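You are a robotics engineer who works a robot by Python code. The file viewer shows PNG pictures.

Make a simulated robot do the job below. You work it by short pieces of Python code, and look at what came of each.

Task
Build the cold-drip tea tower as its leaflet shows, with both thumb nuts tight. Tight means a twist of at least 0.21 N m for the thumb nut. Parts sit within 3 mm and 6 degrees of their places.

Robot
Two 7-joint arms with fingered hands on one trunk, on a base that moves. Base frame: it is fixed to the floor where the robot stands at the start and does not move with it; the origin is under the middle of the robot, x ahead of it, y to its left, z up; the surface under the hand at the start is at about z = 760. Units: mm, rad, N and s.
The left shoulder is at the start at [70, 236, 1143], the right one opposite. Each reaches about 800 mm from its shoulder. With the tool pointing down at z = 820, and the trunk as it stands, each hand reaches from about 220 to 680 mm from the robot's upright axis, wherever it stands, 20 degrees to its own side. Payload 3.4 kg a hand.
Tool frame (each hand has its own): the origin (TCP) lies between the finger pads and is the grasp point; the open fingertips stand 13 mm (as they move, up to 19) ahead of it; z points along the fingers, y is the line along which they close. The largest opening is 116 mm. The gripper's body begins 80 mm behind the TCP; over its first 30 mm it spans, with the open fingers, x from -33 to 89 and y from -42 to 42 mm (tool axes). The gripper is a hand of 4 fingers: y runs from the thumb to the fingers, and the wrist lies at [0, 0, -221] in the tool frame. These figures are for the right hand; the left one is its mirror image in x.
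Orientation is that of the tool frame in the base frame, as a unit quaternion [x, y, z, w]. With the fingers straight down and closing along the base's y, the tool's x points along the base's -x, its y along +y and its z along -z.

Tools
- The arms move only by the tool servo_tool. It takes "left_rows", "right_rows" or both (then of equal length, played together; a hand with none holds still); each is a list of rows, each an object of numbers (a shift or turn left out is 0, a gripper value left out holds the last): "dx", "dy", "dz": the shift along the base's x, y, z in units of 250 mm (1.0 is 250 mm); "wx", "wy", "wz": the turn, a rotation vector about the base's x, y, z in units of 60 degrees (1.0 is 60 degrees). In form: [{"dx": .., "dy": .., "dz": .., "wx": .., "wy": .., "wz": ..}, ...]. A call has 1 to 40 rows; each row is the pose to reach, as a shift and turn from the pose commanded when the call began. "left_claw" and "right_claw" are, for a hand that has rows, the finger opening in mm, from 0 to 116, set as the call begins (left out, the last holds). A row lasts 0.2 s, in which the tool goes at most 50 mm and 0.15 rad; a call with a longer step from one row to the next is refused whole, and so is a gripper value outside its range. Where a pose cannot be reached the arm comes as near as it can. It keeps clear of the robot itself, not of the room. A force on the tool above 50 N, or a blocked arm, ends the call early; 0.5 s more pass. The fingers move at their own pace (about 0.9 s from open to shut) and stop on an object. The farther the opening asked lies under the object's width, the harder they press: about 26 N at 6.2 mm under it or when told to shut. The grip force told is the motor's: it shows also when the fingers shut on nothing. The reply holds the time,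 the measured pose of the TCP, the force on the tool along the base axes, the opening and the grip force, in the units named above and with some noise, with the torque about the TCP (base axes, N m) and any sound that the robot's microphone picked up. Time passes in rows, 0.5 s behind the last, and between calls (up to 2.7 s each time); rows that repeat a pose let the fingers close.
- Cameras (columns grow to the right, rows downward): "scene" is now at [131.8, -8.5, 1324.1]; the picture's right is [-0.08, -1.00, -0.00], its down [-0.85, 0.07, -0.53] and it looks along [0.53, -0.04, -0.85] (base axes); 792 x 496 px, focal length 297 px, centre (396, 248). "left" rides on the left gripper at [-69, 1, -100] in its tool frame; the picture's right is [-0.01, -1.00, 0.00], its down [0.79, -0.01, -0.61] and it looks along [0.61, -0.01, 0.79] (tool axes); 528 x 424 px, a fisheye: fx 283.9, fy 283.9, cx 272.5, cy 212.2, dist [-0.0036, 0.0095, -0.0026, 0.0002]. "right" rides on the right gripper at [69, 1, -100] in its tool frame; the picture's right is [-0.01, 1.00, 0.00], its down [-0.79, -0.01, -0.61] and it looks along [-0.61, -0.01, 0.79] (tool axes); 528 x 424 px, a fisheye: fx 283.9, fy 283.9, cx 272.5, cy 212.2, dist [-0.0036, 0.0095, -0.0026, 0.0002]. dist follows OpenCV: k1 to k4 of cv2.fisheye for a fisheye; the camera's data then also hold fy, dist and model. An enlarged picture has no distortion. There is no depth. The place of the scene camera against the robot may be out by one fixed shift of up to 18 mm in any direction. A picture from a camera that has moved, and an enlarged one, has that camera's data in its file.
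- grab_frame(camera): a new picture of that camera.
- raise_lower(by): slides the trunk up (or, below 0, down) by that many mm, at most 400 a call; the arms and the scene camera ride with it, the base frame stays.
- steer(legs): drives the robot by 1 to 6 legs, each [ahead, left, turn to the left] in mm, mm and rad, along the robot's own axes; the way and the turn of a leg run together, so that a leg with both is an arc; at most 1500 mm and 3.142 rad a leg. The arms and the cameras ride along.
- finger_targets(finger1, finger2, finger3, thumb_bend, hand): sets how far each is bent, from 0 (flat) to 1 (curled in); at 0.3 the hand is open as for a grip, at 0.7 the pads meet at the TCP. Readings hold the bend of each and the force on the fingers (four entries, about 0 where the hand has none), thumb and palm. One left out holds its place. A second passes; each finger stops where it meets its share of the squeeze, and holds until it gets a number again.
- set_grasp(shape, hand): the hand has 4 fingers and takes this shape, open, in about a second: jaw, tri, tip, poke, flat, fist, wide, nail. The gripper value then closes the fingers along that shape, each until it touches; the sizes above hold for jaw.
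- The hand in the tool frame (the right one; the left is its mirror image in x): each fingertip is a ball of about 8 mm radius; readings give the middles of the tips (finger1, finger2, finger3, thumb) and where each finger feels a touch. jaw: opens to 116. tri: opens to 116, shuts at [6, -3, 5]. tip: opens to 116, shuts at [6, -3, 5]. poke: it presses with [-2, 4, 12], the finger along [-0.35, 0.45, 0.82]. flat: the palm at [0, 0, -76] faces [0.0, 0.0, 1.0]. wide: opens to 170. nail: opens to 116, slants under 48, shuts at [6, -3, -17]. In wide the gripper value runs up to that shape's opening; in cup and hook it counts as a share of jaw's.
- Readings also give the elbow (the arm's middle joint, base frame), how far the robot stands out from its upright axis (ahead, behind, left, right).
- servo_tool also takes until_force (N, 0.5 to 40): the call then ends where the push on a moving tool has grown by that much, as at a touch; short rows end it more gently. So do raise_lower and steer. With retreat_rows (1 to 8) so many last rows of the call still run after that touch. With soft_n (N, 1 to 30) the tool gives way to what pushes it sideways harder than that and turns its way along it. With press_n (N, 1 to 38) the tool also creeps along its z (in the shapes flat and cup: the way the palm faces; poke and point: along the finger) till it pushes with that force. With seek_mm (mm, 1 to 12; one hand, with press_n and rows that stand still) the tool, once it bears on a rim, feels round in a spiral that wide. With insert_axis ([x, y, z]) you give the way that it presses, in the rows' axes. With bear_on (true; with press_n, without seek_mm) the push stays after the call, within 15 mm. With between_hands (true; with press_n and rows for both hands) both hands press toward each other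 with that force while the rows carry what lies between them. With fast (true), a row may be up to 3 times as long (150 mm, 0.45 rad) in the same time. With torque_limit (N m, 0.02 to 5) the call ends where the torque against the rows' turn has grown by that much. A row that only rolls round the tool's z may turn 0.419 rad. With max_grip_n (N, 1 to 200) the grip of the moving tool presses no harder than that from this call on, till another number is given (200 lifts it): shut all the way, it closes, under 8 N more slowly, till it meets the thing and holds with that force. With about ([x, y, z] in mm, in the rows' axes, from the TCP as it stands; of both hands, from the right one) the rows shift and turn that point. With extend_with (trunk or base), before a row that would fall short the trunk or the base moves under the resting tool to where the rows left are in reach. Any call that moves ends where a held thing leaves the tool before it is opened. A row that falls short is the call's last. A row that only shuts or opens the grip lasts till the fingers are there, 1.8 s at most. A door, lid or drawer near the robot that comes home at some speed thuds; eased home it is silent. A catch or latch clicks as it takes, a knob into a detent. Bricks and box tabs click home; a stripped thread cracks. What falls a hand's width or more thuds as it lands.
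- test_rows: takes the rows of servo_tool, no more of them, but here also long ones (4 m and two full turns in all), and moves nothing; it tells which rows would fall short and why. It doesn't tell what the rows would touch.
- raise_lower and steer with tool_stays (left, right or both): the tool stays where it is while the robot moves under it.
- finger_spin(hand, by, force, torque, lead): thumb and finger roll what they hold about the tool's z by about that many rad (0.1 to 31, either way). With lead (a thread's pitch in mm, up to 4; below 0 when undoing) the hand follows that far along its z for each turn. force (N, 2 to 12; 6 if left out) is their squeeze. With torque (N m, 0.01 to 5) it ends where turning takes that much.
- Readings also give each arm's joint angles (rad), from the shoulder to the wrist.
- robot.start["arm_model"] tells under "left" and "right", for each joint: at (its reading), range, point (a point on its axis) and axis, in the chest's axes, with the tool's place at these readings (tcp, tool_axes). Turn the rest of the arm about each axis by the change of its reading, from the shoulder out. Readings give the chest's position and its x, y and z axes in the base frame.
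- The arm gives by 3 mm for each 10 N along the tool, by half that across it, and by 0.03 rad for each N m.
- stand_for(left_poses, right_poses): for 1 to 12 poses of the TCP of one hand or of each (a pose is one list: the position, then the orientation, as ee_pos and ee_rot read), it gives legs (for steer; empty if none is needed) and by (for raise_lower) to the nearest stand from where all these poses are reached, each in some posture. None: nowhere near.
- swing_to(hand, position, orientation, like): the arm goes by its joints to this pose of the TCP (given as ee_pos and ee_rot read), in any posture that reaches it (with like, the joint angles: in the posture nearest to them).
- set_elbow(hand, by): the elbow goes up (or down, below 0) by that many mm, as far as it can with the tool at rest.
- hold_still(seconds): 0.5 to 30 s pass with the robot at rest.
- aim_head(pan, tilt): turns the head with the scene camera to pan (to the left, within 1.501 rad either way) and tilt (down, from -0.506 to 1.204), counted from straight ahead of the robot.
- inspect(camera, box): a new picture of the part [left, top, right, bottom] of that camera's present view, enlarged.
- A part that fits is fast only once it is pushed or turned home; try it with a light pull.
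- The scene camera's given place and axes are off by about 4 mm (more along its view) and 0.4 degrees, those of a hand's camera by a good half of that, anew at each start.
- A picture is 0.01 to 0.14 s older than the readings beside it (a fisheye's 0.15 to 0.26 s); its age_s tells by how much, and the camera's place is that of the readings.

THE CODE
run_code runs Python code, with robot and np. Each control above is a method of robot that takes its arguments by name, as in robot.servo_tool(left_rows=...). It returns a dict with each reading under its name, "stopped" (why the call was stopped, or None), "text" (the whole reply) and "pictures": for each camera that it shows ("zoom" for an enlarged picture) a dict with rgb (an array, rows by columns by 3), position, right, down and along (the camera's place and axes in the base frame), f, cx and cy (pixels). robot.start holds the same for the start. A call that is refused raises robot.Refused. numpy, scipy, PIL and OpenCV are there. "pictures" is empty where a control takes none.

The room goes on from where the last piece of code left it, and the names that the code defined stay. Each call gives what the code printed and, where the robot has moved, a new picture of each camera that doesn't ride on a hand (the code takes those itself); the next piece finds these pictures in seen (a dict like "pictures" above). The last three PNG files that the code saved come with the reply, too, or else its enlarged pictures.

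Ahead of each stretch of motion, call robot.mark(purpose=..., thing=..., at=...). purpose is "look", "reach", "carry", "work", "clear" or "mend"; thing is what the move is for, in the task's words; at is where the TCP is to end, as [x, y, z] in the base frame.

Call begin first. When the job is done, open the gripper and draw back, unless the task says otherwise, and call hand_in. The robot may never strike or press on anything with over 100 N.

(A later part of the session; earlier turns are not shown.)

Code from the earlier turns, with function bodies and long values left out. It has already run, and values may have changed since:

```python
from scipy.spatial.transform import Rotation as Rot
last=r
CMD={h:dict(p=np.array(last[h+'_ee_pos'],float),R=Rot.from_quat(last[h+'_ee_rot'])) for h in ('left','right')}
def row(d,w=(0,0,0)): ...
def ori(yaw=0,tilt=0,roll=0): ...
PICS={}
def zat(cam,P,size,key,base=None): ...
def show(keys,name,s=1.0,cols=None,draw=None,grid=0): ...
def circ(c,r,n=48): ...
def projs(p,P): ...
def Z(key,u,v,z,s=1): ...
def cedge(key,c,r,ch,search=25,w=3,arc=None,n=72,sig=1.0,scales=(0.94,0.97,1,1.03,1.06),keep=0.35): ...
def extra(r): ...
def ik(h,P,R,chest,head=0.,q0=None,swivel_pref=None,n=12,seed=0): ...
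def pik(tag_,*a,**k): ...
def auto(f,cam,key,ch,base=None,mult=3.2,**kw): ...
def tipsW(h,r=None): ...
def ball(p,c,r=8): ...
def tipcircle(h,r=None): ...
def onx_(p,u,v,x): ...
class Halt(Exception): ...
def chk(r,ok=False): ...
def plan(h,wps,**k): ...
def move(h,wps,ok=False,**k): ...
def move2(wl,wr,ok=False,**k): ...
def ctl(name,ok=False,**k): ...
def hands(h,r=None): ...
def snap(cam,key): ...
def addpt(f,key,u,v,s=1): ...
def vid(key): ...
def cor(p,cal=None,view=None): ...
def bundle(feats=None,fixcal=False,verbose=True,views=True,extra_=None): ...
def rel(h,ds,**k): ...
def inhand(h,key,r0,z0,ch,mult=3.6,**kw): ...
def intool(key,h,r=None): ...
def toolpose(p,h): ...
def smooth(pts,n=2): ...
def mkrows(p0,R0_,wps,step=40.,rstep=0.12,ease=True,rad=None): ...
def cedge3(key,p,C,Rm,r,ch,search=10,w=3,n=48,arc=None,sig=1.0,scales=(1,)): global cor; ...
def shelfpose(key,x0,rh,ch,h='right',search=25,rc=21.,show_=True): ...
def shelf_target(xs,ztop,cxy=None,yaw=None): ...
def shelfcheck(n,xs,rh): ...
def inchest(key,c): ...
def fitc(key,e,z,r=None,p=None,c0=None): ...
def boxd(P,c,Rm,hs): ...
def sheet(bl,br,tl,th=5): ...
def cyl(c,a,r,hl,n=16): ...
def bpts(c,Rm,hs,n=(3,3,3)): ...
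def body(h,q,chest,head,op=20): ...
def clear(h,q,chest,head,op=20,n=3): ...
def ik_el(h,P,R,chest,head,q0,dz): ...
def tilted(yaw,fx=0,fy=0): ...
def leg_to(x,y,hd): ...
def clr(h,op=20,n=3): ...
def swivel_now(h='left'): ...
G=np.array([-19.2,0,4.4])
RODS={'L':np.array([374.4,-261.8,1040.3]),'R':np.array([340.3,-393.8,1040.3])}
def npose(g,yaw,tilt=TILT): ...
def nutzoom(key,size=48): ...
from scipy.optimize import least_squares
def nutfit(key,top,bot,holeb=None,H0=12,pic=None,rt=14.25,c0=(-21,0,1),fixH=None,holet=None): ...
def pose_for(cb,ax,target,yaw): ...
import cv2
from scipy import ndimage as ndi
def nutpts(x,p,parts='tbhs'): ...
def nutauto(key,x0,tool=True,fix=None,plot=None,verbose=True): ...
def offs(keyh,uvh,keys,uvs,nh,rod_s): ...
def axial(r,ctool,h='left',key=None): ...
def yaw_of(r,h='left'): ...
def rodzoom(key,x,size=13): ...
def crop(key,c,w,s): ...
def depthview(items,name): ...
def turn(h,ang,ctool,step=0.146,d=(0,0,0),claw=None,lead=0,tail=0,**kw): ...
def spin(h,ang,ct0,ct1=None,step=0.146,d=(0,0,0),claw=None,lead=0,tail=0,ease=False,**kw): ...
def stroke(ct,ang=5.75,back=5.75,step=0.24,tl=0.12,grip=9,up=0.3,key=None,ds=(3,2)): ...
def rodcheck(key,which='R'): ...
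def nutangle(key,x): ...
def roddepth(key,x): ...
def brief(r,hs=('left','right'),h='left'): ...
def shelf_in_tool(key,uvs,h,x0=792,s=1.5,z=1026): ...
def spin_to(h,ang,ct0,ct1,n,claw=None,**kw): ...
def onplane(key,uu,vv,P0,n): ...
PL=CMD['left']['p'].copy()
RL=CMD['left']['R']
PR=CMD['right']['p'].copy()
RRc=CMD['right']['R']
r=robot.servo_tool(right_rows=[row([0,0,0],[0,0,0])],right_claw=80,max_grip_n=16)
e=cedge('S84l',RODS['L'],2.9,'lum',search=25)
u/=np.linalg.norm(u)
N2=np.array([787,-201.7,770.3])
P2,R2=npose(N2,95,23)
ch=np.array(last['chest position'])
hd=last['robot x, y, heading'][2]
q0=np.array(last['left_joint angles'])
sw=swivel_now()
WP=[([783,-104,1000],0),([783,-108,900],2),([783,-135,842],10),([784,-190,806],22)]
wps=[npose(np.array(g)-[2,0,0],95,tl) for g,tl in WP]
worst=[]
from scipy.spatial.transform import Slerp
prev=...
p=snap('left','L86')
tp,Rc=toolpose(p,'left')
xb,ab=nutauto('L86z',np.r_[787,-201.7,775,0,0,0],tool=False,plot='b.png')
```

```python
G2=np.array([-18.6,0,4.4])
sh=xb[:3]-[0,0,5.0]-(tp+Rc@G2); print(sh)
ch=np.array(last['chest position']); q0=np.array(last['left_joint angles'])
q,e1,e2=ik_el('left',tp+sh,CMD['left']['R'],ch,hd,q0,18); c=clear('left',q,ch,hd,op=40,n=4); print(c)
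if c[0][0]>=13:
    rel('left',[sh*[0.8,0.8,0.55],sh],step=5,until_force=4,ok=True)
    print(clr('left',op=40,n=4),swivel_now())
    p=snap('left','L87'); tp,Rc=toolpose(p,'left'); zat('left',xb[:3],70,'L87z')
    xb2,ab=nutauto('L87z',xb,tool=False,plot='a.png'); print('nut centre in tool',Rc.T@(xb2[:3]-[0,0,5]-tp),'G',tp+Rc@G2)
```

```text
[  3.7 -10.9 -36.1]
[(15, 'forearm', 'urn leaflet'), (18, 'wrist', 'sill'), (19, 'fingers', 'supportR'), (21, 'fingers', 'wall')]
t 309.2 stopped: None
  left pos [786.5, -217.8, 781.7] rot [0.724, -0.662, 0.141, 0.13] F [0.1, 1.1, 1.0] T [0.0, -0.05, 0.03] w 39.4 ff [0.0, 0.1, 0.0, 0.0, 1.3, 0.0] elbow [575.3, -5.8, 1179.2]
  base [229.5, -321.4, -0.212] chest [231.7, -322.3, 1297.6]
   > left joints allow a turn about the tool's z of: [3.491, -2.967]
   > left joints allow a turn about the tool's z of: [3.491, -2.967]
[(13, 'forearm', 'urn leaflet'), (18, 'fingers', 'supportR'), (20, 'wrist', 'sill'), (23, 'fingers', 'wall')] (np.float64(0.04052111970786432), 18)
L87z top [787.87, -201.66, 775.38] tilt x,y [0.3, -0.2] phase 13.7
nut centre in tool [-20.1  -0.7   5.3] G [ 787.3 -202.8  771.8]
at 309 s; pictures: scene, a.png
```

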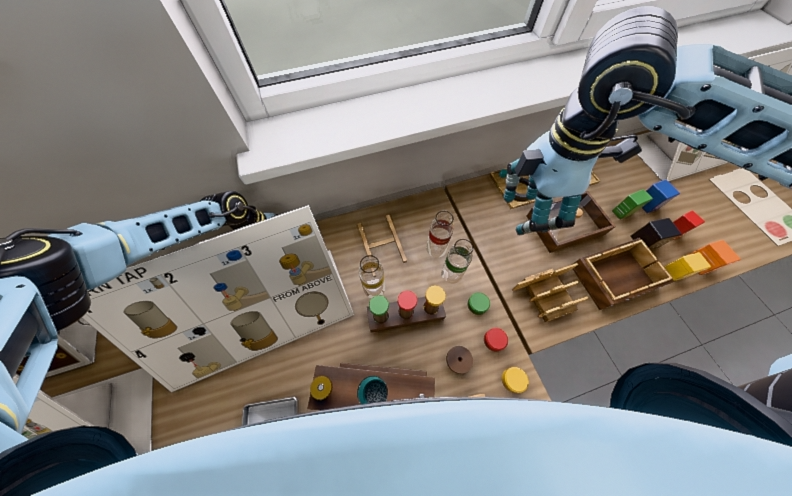

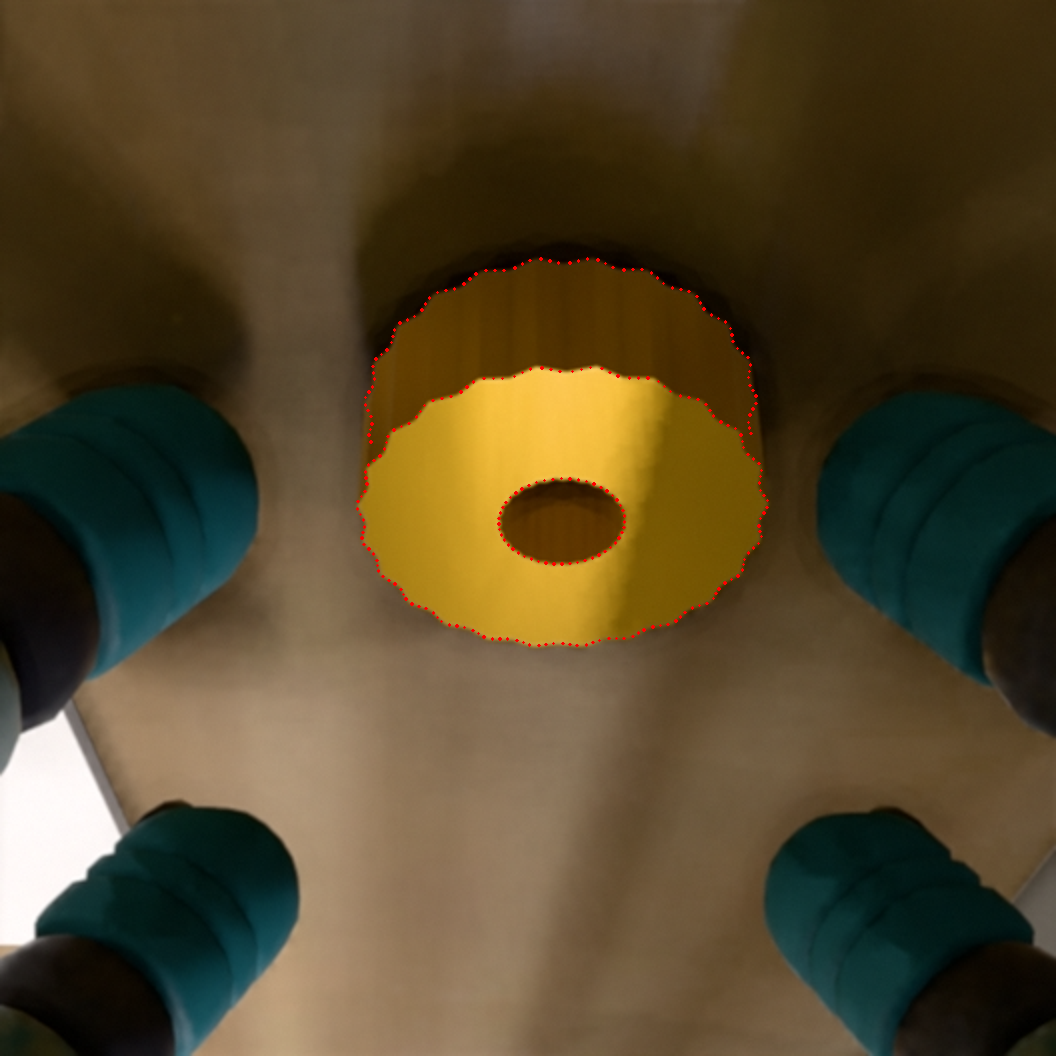

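```python
print(last.get('left_touch'),last['left_fingertips'])
Rr=Rot.from_quat(last['left_ee_rot']); Pp=np.array(last['left_ee_pos'])
for t_ in last['left_fingertips']: print(Pp+Rr.apply(t_), tp+Rc@np.array(t_))
if last.get('left_touch') and last['left_touch'][3]: print('touch',Pp+Rr.apply(last['left_touch'][3]),tp+Rc@np.array(last['left_touch'][3]))
```

```text
[None, None, None, [-22.7, -30.0, 13.7]] [[-18.3, 27.5, 4.5], [19.1, 28.2, 5.0], [19.8, -26.9, 3.8], [-18.2, -27.7, 4.9]]
[ 757.7 -205.1  770.7] [ 759.9 -205.5  772. ]
[ 760.2 -239.8  784.3] [ 762.4 -240.3  785.6]
[ 815.1 -235.1  785.6] [ 817.3 -235.5  786.6]
[ 812.7 -200.4  770.3] [ 814.9 -200.8  771.3]
touch [ 814.9 -199.3  760.4] [ 817.1 -199.7  761.5]
at 309 s; pictures: none, as the robot has not moved
```

```python
rel('left',[[0.5,2.0,0.8]],step=3,ease=False)
p=snap('left','L88'); tp,Rc=toolpose(p,'left'); zat('left',xb[:3],70,'L88z')
xb2,ab=nutauto('L88z',xb2,tool=False); nc=Rc.T@(xb2[:3]-[0,0,5]-tp); print('nut centre in tool',nc,last['left_finger forces'])
assert abs(nc[0]+18.3)<2.2 and abs(nc[2]-4.8)<2.5
r=robot.servo_tool(left_rows=[row([0,0,0],[0,0,0])]*3,left_claw=16,max_grip_n=8); last.update(r)
print(r['time'],r['left_finger forces'],r['left_fingertips'],r.get('left_touch'))
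ax0=Rc.T@np.array([0,0,-1.]); print('axis in tool',ax0)
x0=np.r_[Rc.T@(xb2[:3]-tp),0,np.arcsin(ax0[0]),0]
def nutbest(key,x0,dxs=(0,-2,2,-4),plot=None):
    p=intool(key,'left'); im=PICS[key]['rgb']; g=cv2.GaussianBlur(im,(0,0),1.0).astype(np.float32)
    gm=np.minimum(np.sqrt(sum(cv2.Sobel(g[...,i],cv2.CV_32F,1,0)**2+cv2.Sobel(g[...,i],cv2.CV_32F,0,1)**2 for i in range(3))),90)
    out=[]
    for dx in dxs:
        x,a=nutauto(key,x0+np.r_[dx,0,0,0,0,0],verbose=False); Ps=nutpts(np.r_[x,1.0],p)
        s=sum(ndi.map_coordinates(gm,projs(p,Ps[i])[:,::-1].T,order=1).mean() for i in (0,2)); out.append((s,x))
    x=max(out,key=lambda t:t[0])[1]
    return nutauto(key,x,plot=plot)
k=nutzoom('L89',52); x89,a89=nutbest(k,x0,plot='a.png'); print('centre',x89[:3]+5*a89)
```

```text
t 309.7 stopped: None
  left pos [785.4, -215.7, 782.1] rot [0.724, -0.662, 0.141, 0.13] F [0.2, 0.8, -1.0] T [0.0, -0.02, -0.02] w 39.4 ff [0.0, 0.0, 0.0, 0.1, 0.1, 0.1] elbow [575.3, -5.8, 1179.2]
  base [229.5, -321.4, -0.212] chest [231.8, -322.2, 1297.5]
   > left joints allow a turn about the tool's z of: [3.491, -2.967]
   > left joints allow a turn about the tool's z of: [3.491, -2.967]
L88z top [786.93, -199.26, 777.79] tilt x,y [0.2, -0.2] phase 13.5
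nut centre in tool [-19.4  -0.6   3.9] [0.0, 0.0, 0.0, 0.1, 0.1, 0.1]
311.1 [3.8, 0.1, 0.0, 0.0, 3.8, 0.0] [[-18.8, 20.2, 4.5], [19.3, 13.8, 2.7], [19.6, -13.8, 2.9], [-18.1, -19.6, 3.9]] [[-18.2, 14.5, 4.8], None, None, [-19.1, -13.1, 4.5]]
axis in tool [-0.4 -0.   0.9]
L89z top [-16.43, 1.64, -0.36] tilt x,y [1.4, -22.2] phase 4.2
centre [-18.3   1.5   4.3]
at 311 s; pictures: scene, a.png
```

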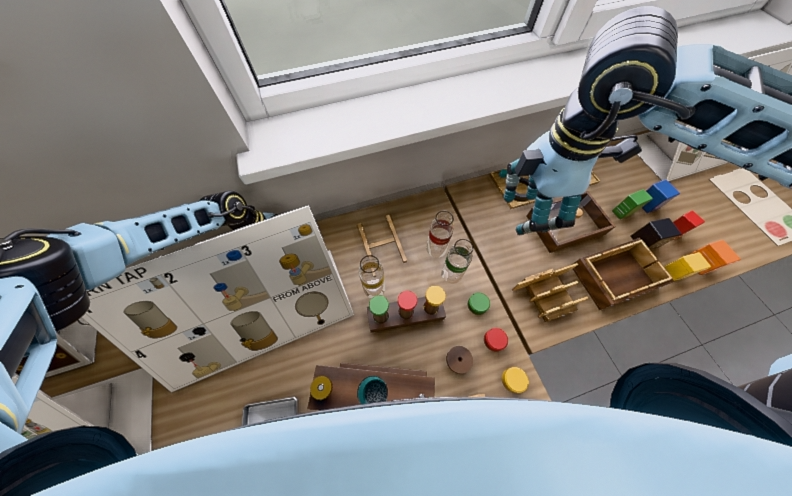

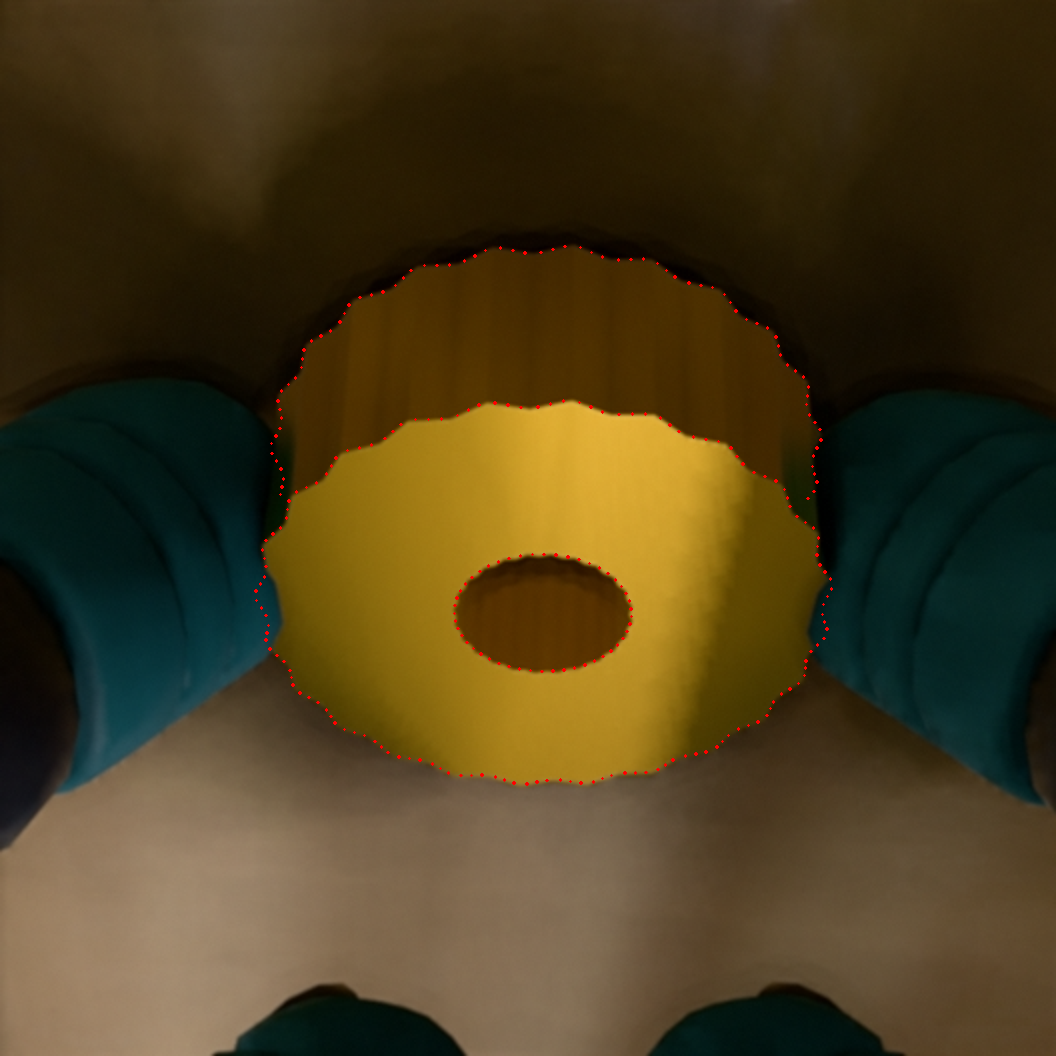

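```python
robot.mark(purpose='carry',thing='second thumb nut',at=[349,-409,1058])
R2=CMD['left']['R']
rel('left',[[0,4,12]],step=5)
ff=last['left_finger forces']; assert ff[0]>2.5 and ff[4]>2.5
wps=[(np.array(g,float)-R2.apply(G),R2) for g in [[783,-175,805],[783,-130,850],[782,-108,910],[781,-104,1000],[779,-104,1078]]]
worst=[]; prev=CMD['left']['p']; ch=np.array(last['chest position']); q0=np.array(last['left_joint angles'])
for P,R in wps:
    for t in (0.5,1):
        q,e1,e2=ik_el('left',prev+(P-prev)*t+[2,0,0],R,ch,hd,q0,12); worst.append((round(e1,1),)+clear('left',q,ch,hd,op=24,n=1)[0])
    prev=P
print(worst); assert min(w[1] for w in worst)>=12
move('left',wps,step=30)
ff=last['left_finger forces']; assert ff[0]>2.5 and ff[4]>2.5
ctl('steer',legs=[[-200,0,0]])
k=nutzoom('L90',52); x90,a90=nutbest(k,x89,plot='a.png'); print('centre',x90[:3]+5*a90)
snap('scene','S90'); zat('scene',RODS['R'],40,'S90r'); e=cedge('S90r',RODS['R'],2.9,'lum',search=25); print(fitc('S90r',e,1040.3,None))
```

```text
t 312.4 stopped: None
  left pos [787.1, -211.3, 794.8] rot [0.724, -0.662, 0.141, 0.13] F [0.0, -0.6, -1.0] T [0.01, -0.01, -0.01] w 22.1 ff [3.8, 0.0, 0.0, 0.0, 3.7, 0.1] elbow [576.0, 3.5, 1186.7]
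  base [229.5, -321.4, -0.212] chest [231.9, -322.2, 1297.6]
   > left joints allow a turn about the tool's z of: [3.491, -2.967]
   > left joints allow a turn about the tool's z of: [3.491, -2.967]
[(np.float64(0.0), 25, 'forearm', 'urn leaflet'), (np.float64(0.0), 30, 'fingers', 'wall'), (np.float64(0.0), 30, 'fingers', 'wall'), (np.float64(0.0), 30, 'fingers', 'wall'), (np.float64(0.0), 30, 'fingers', 'wall'), (np.float64(0.0), 31, 'fingers', 'wall'), (np.float64(0.0), 31, 'fingers', 'wall'), (np.float64(0.0), 32, 'fingers', 'wall'), (np.float64(0.0), 33, 'fingers', 'wall'), (np.float64(0.0), 34, 'fingers', 'wall')]
t 316.0 stopped: None
  left pos [780.0, -121.8, 1089.9] rot [0.724, -0.662, 0.141, 0.13] F [0.6, -0.1, 0.4] T [-0.01, 0.02, -0.01] w 22.0 ff [3.7, 0.0, 0.0, 0.1, 3.8, 0.0] elbow [507.3, 116.7, 1303.1]
  base [229.5, -321.4, -0.212] chest [231.8, -322.0, 1302.1]
   > left joints allow a turn about the tool's z of: [3.665, -2.269]
   > left joints allow a turn about the tool's z of: [3.665, -2.269]
t 318.4 stopped: None
  left pos [584.6, -80.6, 1088.7] rot [0.725, -0.662, 0.141, 0.13] F [-0.3, 0.2, -0.7] T [-0.02, -0.01, 0.01] w 22.0 ff [3.7, 0.0, 0.0, 0.0, 3.7, 0.1] elbow [313.1, 155.7, 1302.1]
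  right pos [345.8, -589.7, 1096.8] rot [-0.644, 0.765, 0.002, -0.004] F [0.0, -0.1, -0.2] T [0.03, 0.0, -0.01] w 42.8 ff [0.0, 0.0, 0.0, 0.1, 0.0, 0.0] elbow [119.5, -791.8, 1281.2]
  base [35.0, -278.7, -0.209] chest [36.9, -281.4, 1302.6]
L90z top [-16.37, 0.99, -0.0] tilt x,y [0.6, -22.2] phase 3.7
centre [-18.3   0.9   4.6]
(array([ 343.9, -392.5, 1040.3,    3. ]), 0.02)
at 318 s; pictures: scene, a.png
```

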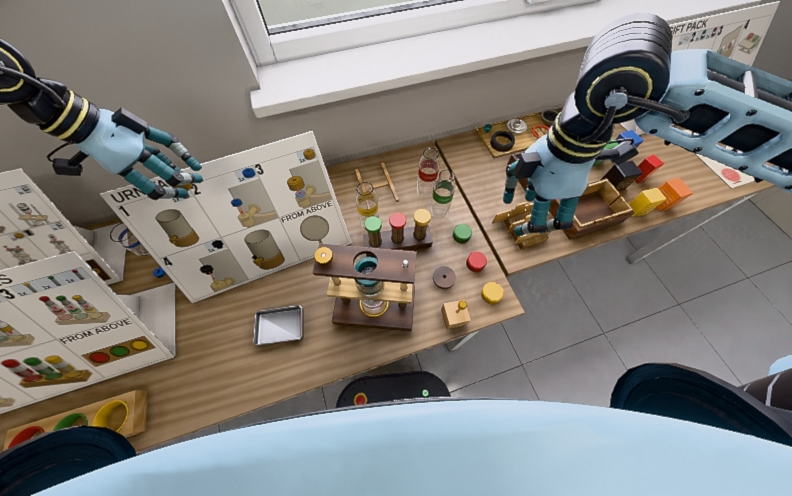

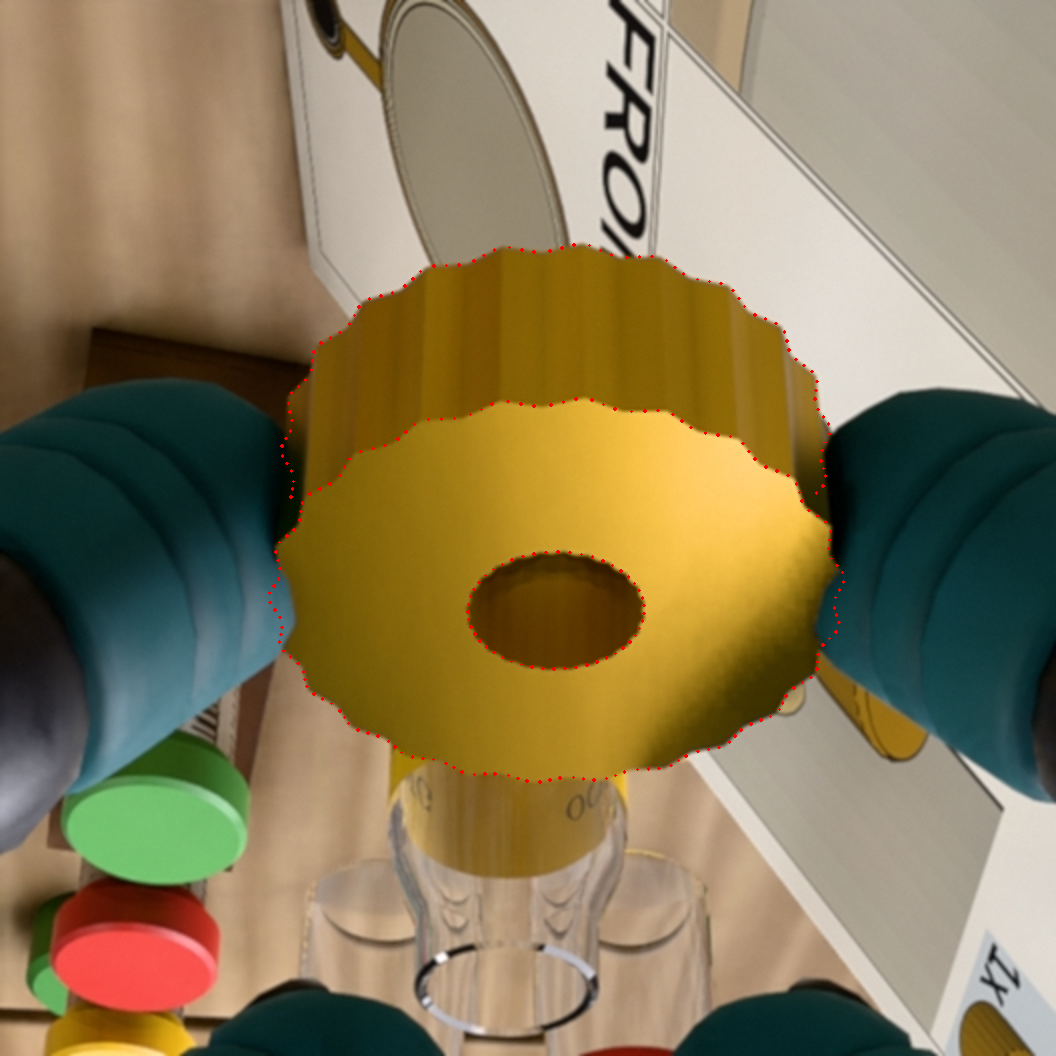

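```python
cb=x90[:3]+15.1*a90
P1,R1=pose_for(cb,a90,RODS['R']+[-1.5,0,23],120); print(P1)
robot.mark(purpose='carry',thing='second thumb nut',at=[float(x) for x in (P1-[0,0,32]).round(1)])
Pm,Rm=pose_for(cb,a90,RODS['R']+[25,45,40],116)
move('left',[(Pm,Rm),(P1,R1)],step=40,rstep=0.12)
k=nutzoom('L91',52); x91,a91=nutbest(k,x90,dxs=(0,)); tp,Rc=toolpose(PICS[k],'left'); nb=tp+Rc@(x91[:3]+15.1*a91); print('nut bottom by cam',nb,'axis',np.round(Rc@a91,3).tolist())
zat('left',RODS['R']+[2,0,0],24,'L91r'); snap('scene','S91'); zat('scene',RODS['R']+[0,0,20],80,'S91z')
snap('right','R91'); zat('right',RODS['R']+[0,0,15],80,'R91z')
show(['L91r','R91z','L91'],'a.png',1.0,grid=50); show(['S91z'],'b.png',1.0,grid=50)
```

```text
[ 350.8 -405.1 1084.6]
t 321.4 stopped: None
  left pos [349.6, -405.0, 1086.3] rot [0.85, -0.49, 0.165, 0.101] F [-0.4, -0.5, -0.5] T [0.01, 0.01, -0.01] w 19.6 ff [4.6, 0.1, 0.0, 0.0, 4.5, 0.1] elbow [426.0, -49.8, 1324.0]
  base [35.0, -278.7, -0.209] chest [35.1, -282.2, 1301.9]
   > left joints allow a turn about the tool's z of: [5.76, -0.349]
   > left joints allow a turn about the tool's z of: [5.76, -0.349]
L91z top [-16.17, 1.21, 0.22] tilt x,y [0.6, -22.2] phase 2.4
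nut bottom by cam [ 343.1 -393.8 1066.1] axis [-0.002, -0.002, -1.0]
at 321 s; pictures: scene, a.png, b.png
```

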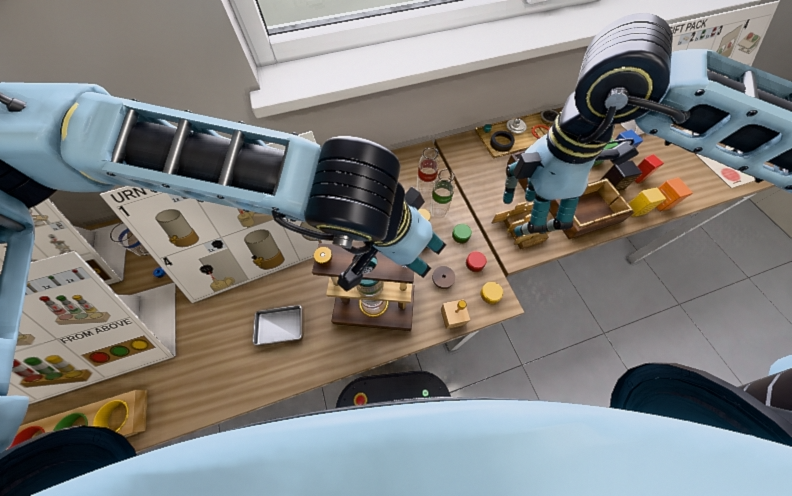

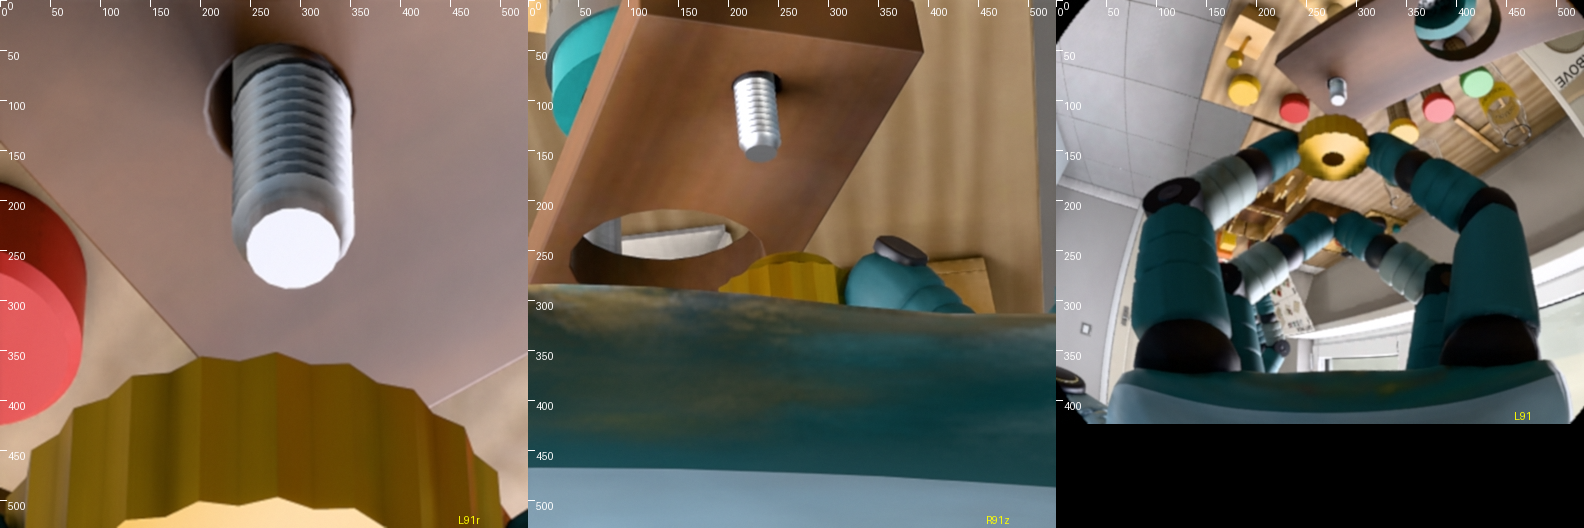

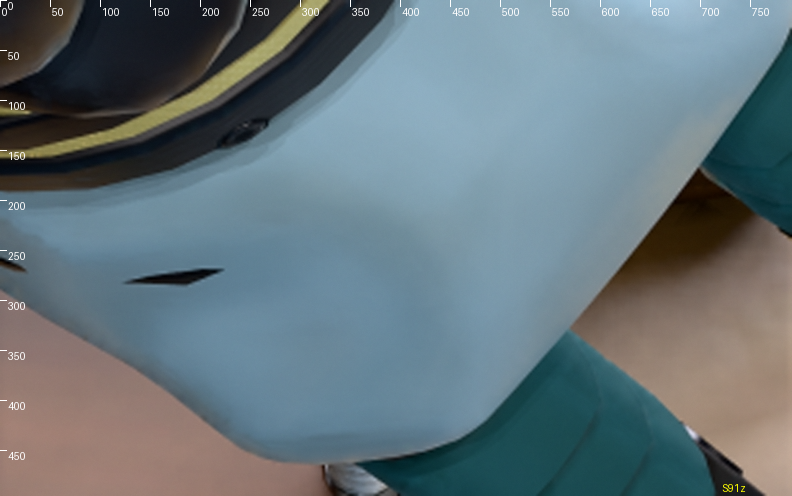

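```python
np.set_printoptions(precision=2,suppress=True)
c0=Z('L91r',293.5,248,1040.3); e=cedge('L91r',c0,2.98,'lum',search=8)
for zz in (1038.3,1040.3,1042.3,1044.3):
    f_=fitc('L91r',e,zz,None); print(zz,f_,'rod-nut',f_[0][:3]-nb)
zat('right',RODS['R']+[0,0,15],50,'R91y')
show(['R91y'],'a.png',2,grid=50,draw=[(circ(RODS['R'],2.98),(255,0,0)),(circ(nb,7),(0,255,0)),(circ(nb+[0,0,5.2],14.1),(0,255,0))])
```

```text
1038.3 (array([ 347.95, -397.05, 1038.3 ,    3.1 ]), 0.02) rod-nut [  4.82  -3.2  -27.81]
1040.3 (array([ 347.12, -395.75, 1040.3 ,    3.04]), 0.02) rod-nut [  3.99  -1.91 -25.81]
1042.3 (array([ 346.29, -394.46, 1042.3 ,    2.99]), 0.02) rod-nut [  3.16  -0.61 -23.81]
1044.3 (array([ 345.46, -393.17, 1044.3 ,    2.93]), 0.02) rod-nut [  2.33   0.68 -21.81]
at 321 s; pictures: a.png
```

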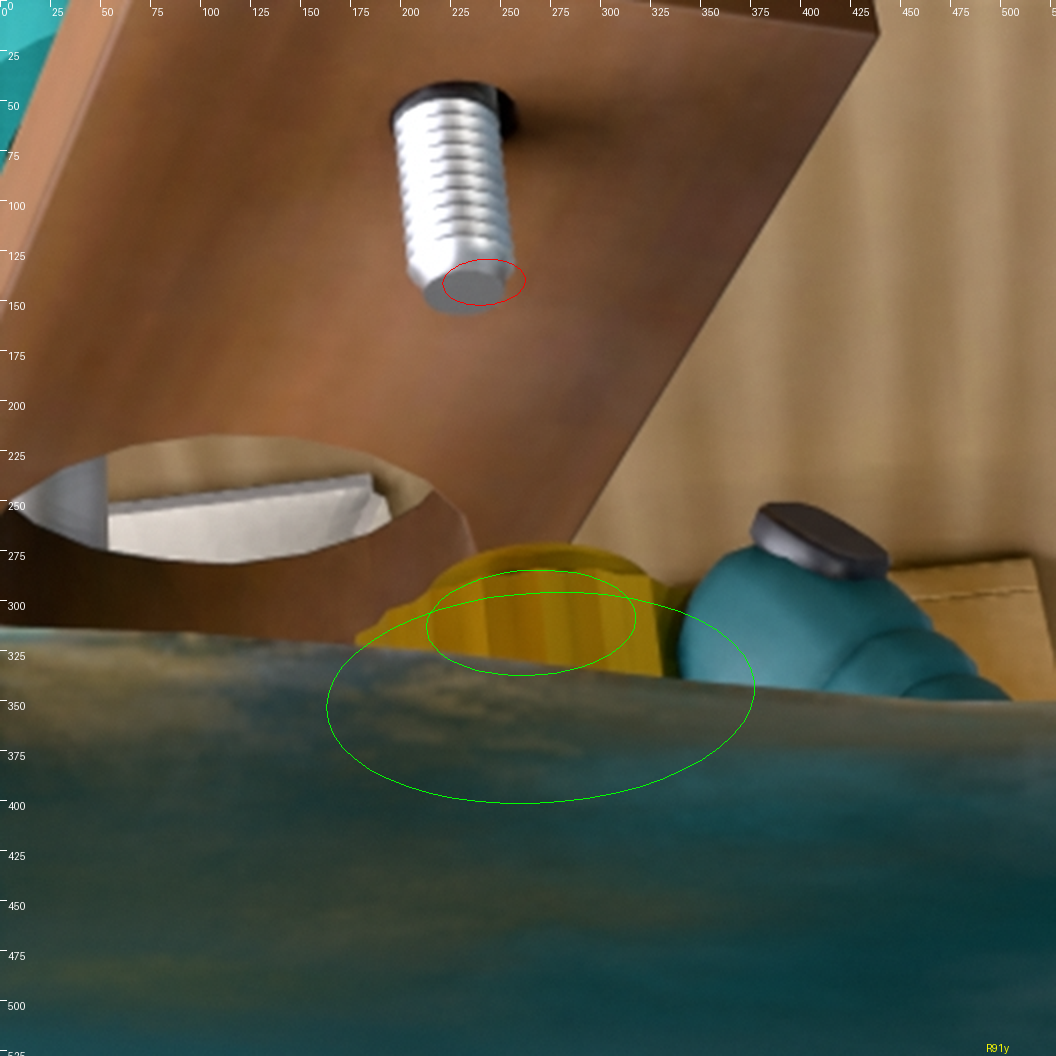

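```python
rel('left',[[3.0,-0.4,-10],[3.0,-0.4,-19.3]],step=8)
k=nutzoom('L92',60); x92,a92=nutbest(k,x91,dxs=(0,),plot='b.png'); tp,Rc=toolpose(PICS[k],'left'); nb=tp+Rc@(x92[:3]+15.1*a92); print('nut bottom by cam',nb,'axis',np.round(Rc@a92,3).tolist())
snap('right','R92'); zat('right',RODS['R']+[0,0,5],50,'R92y')
rr=np.array([345.1,-392.5,1040.3+0.7])
show(['R92y'],'a.png',2,grid=50,draw=[(circ(rr,2.98),(255,0,0)),(circ(rr+[0,0,4.2],9),(0,255,0)),(circ(rr+[0,0,9.4],14.1),(0,255,0)),(circ(rr+[0,0,19.3],14.1),(0,255,255)),(circ(rr+[0,0,19.3],4.35),(0,255,255))])
```

```text
t 323.5 stopped: None
  left pos [351.8, -404.5, 1067.3] rot [0.85, -0.491, 0.164, 0.101] F [0.0, 0.4, -0.8] T [0.0, 0.02, 0.03] w 22.2 ff [3.8, 0.0, 0.0, 0.0, 3.8, 0.1] elbow [425.3, -47.4, 1309.9]
  base [35.0, -278.7, -0.209] chest [35.2, -282.3, 1301.9]
   > left joints allow a turn about the tool's z of: [5.76, -0.349]
   > left joints allow a turn about the tool's z of: [5.76, -0.349]
L92z top [-16.23, 0.58, 0.37] tilt x,y [0.4, -22.2] phase 2.3
nut bottom by cam [ 347.79 -393.36 1045.96] axis [-0.006, -0.002, -1.0]
at 324 s; pictures: scene, b.png, a.png
```

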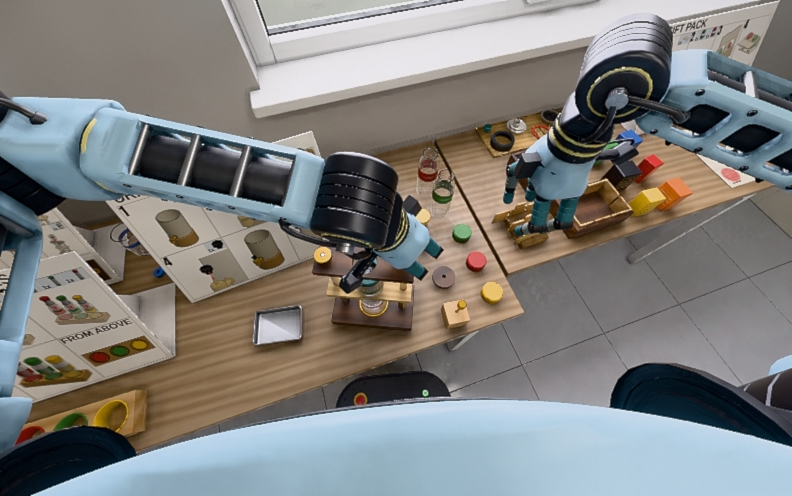

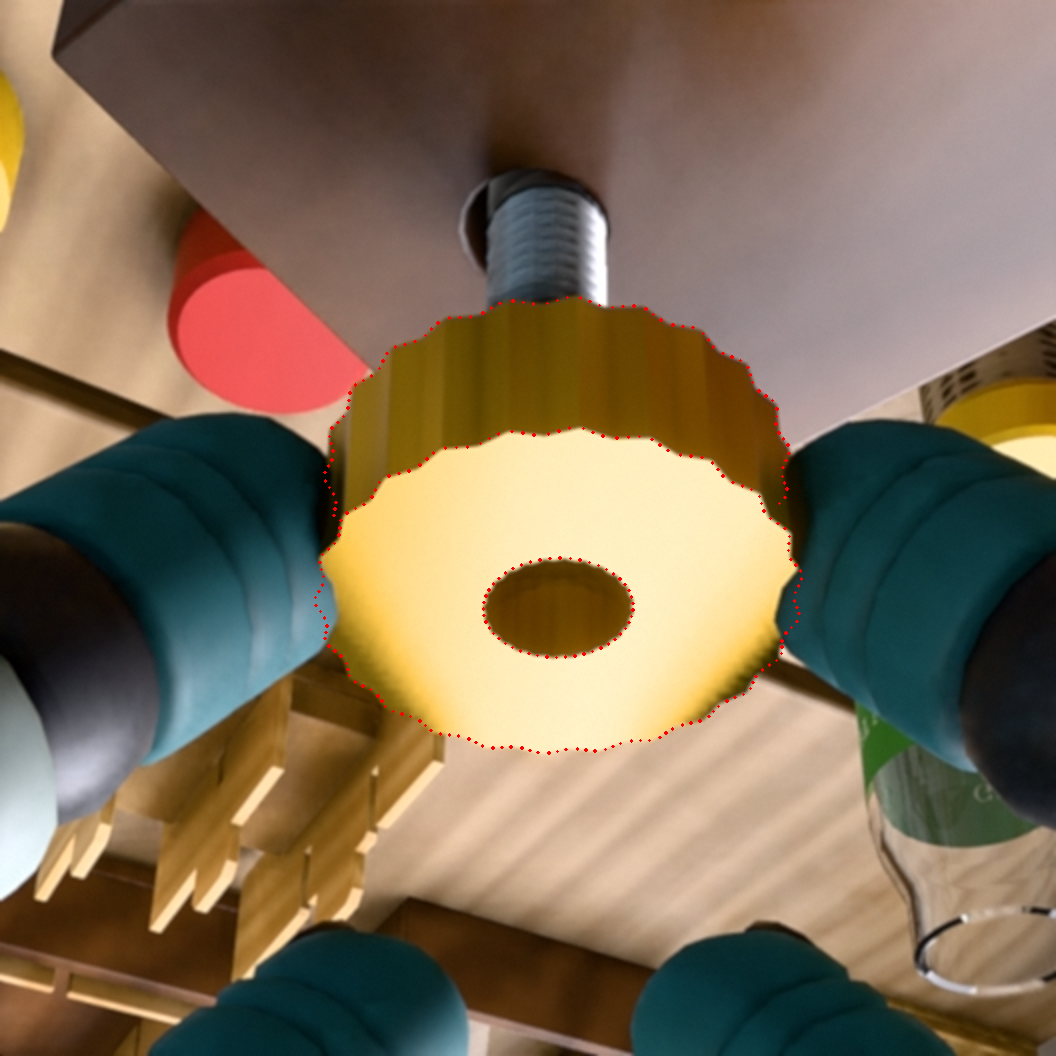

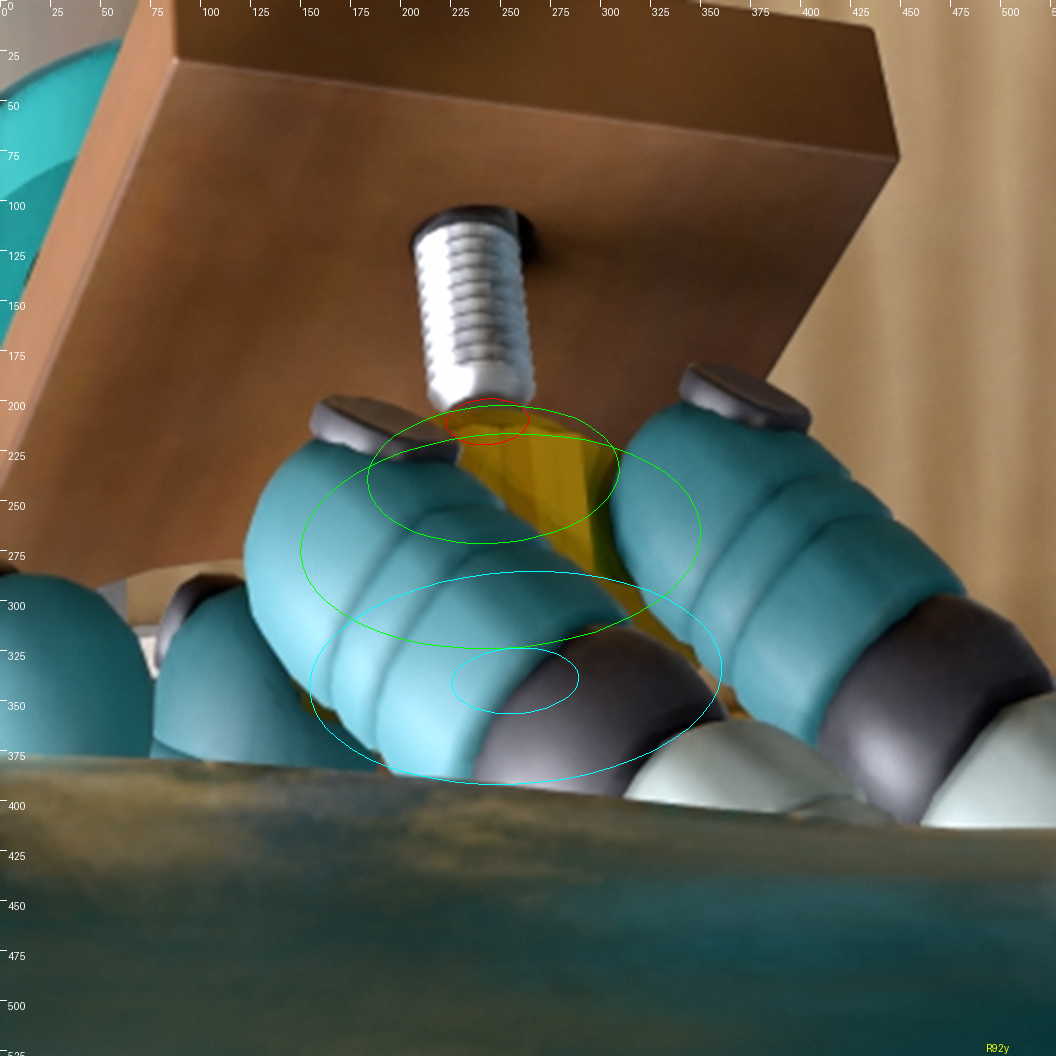

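```python
zat('left',RODS['R']+[0,0,-14],95,'L92w')
SH=dict(near=Z('S75z',1251/1.9,463/1.9,1026),far=Z('S75z',1275/1.9,116/1.9,1026))
print(SH, Z('S84z',1186/1.9,470/1.9,1026),Z('S84z',1208/1.9,163/1.9,1026),Z('S84z',226/1.9,80/1.9,1026),Z('S84z',155/1.9,376/1.9,1026))
show(['L92w'],'a.png',2,grid=50)
show(['L91r'],'b.png',2,grid=50)
```

```text
{'near': array([ 310.82, -397.45, 1026.  ]), 'far': array([ 361.94, -419.15, 1026.  ])} [ 311.05 -397.4  1026.  ] [ 362.04 -419.23 1026.  ] [ 428.62 -263.14 1026.  ] [ 378.02 -241.43 1026.  ]
at 324 s; pictures: a.png, b.png
```

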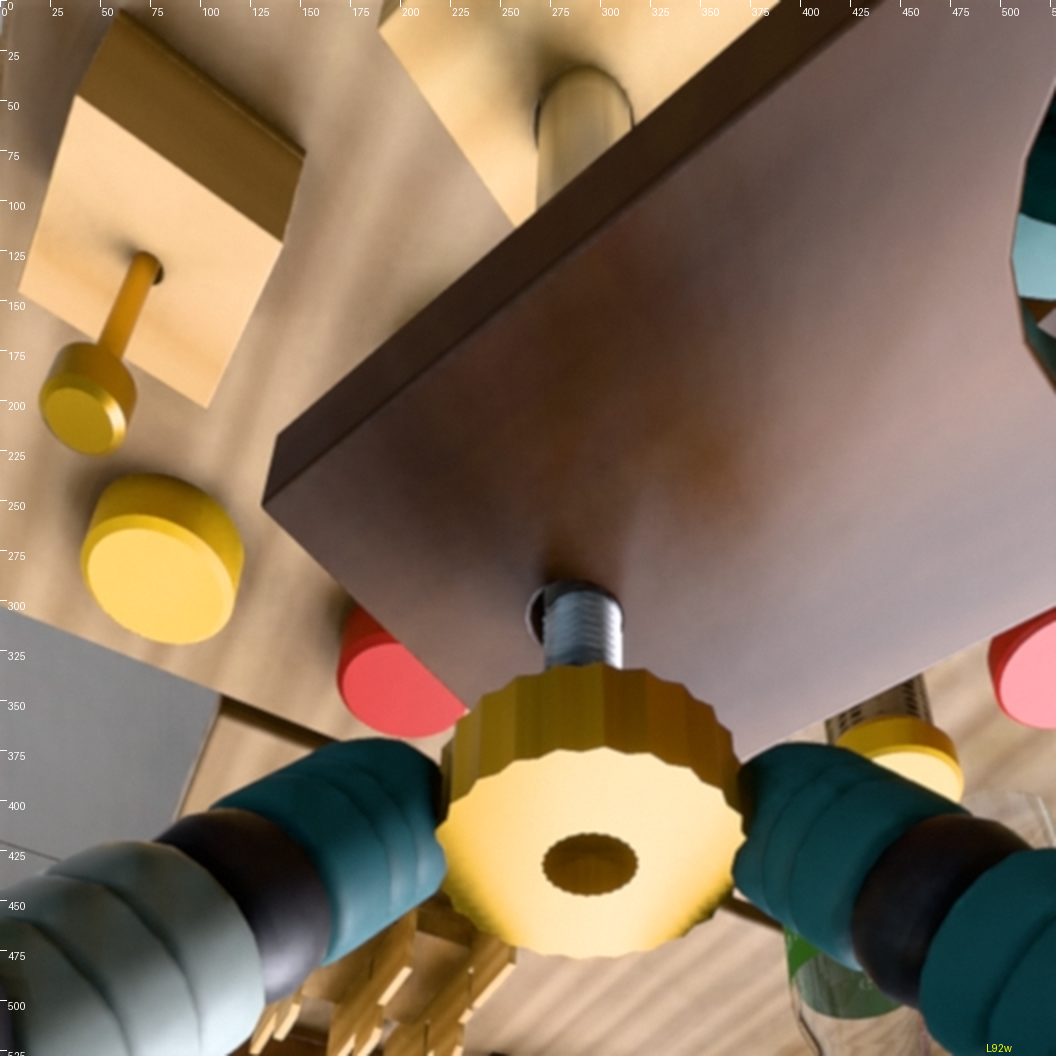

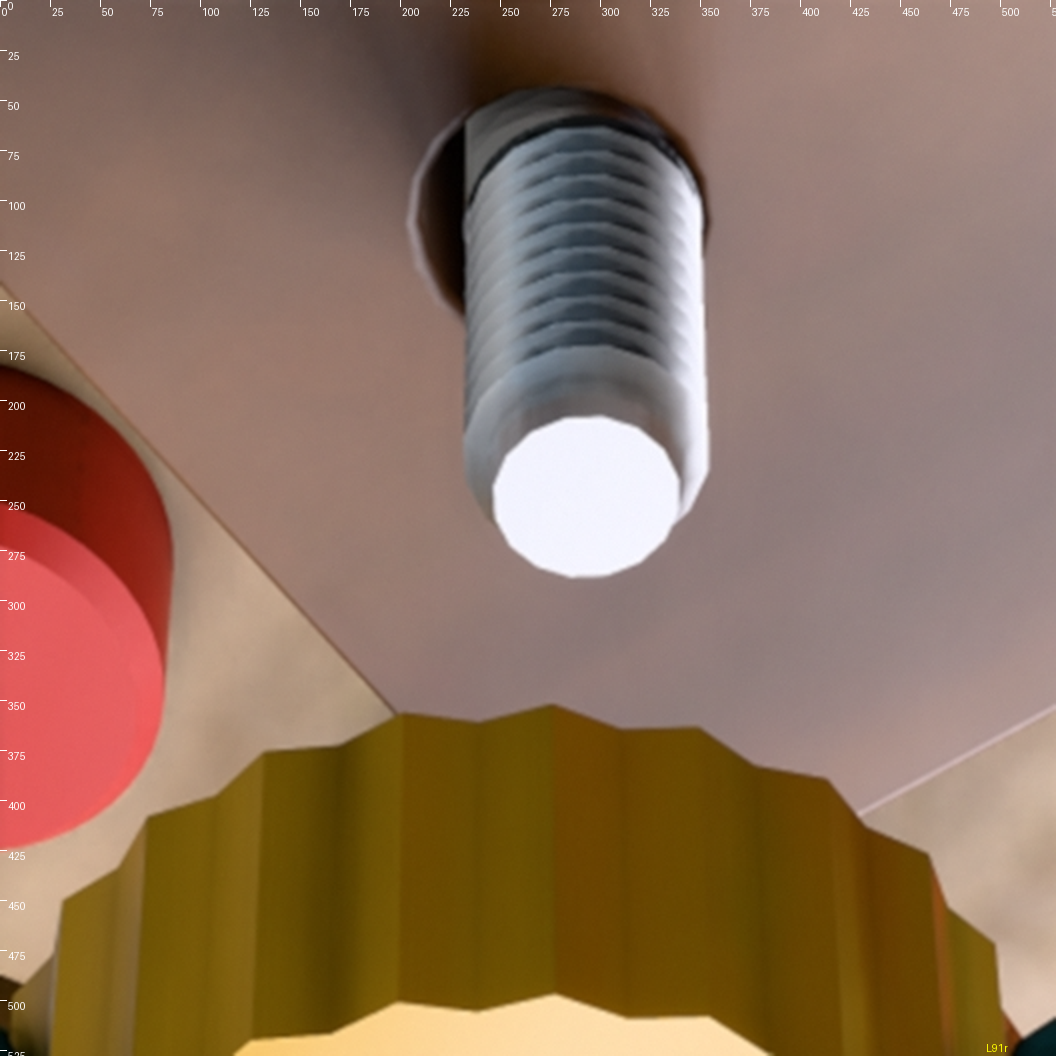

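```python
NR=np.array([311.0,-397.4,1026]); FR=np.array([362.0,-419.2,1026]); FL=np.array([428.6,-263.1,1026]); NL=np.array([378.0,-241.4,1026])
def edgefit(key,obs,s=2.0):
    """translation t (camera frame = scene frame + t) from points on shelf edges"""
    def f(t):
        r=[]
        for (A,B),pts in obs:
            d=(B-A)/np.linalg.norm(B-A); n=np.array([d[1],-d[0],0])
            for a,b in pts: r.append((Z(key,a/s-0.25,b/s-0.25,1026+t[2])-t-A)@n)
        return r
    s_=least_squares(f,[2,0,2.]); return s_.x,np.round(s_.fun,2)
obs=[((NR,NL),[(262,504),(560,260),(860,15)]),((NR,FR),[(262,504),(360,604),(467,711)]),((FR,FL),[(745,759),(900,683),(1050,611)])]
t92,res=edgefit('L92w',obs); print(t92,res,'rod - nut bottom',RODS['R']+t92-nb)
for dz in (1.5,2.5,3.5):
    def f(t2):
        t=np.r_[t2,dz]; r=[]
        for (A,B),pts in obs:
            d=(B-A)/np.linalg.norm(B-A); n=np.array([d[1],-d[0],0])
            for a,b in pts: r.append((Z('L92w',a/2-0.25,b/2-0.25,1026+t[2])-t-A)@n)
        return r
    s_=least_squares(f,[2,0.]); print(dz,RODS['R']+np.r_[s_.x,dz]-nb,np.round(s_.fun,2))
```

```text
[ 3.28 -0.54  2.61] [-0.03 -0.01  0.04 -0.39  0.03  0.37 -0.17 -0.06  0.22] rod - nut bottom [-0.7   0.32 -3.05]
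1.5 [-0.33 -0.6  -4.16] [-0.33 -0.31 -0.26 -0.4   0.03  0.37  0.13  0.24  0.52]
2.5 [-0.67  0.23 -3.16] [-0.05 -0.04  0.01 -0.39  0.03  0.37 -0.14 -0.03  0.25]
3.5 [-1.    1.06 -2.16] [ 0.22  0.24  0.28 -0.39  0.03  0.36 -0.41 -0.3  -0.02]
at 324 s; pictures: none, as the robot has not moved
```

```python
z0=last['left_ee_pos'][2]
rel('left',[[-0.5,0.2,-1.5],[-0.5,0.2,-16]],step=1.0,ease=False,until_force=1.8,ok=True)
print('sank',z0-last['left_ee_pos'][2])
k=nutzoom('L93',60); x93,a93=nutbest(k,x92,dxs=(0,),plot='a.png'); tp,Rc=toolpose(PICS[k],'left'); nb=tp+Rc@(x93[:3]+15.1*a93); print('nut bottom over rod tip',nb-t92-RODS['R'],'axis',np.round(Rc@a93,3).tolist())
```

```text
t 325.5 stopped: stopped in row 7 (left hand): the force on the tool changed by as much as was asked; the commanded pose now lies on the row's line, as far along as the tool got
  left pos [352.4, -404.7, 1063.6] rot [0.85, -0.491, 0.164, 0.1] F [-0.5, 0.1, -1.1] T [0.0, 0.0, 0.02] w 22.1 ff [4.1, 0.0, 0.0, 0.0, 3.8, 0.0] elbow [425.5, -48.1, 1307.6]
  base [35.0, -278.7, -0.209] chest [35.0, -282.6, 1301.9]
   > left joints allow a turn about the tool's z of: [5.76, -1.047]
   > stopped in row 7 (left hand): the force on the tool changed by as much as was asked; the commanded pose now lies on the row's line, as far along as the tool got
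   > left joints allow a turn about the tool's z of: [5.76, -1.047]
   > stopped in row 7 (left hand): the force on the tool changed by as much as was asked; the commanded pose now lies on the row's line, as far along as the tool got
sank 3.7000000000000455
L93z top [-16.39, 0.53, 0.19] tilt x,y [0.2, -19.5] phase 2.3
nut bottom over rod tip [ 0.65  0.48 -0.44] axis [0.014, -0.042, -0.999]
at 326 s; pictures: scene, a.png
```

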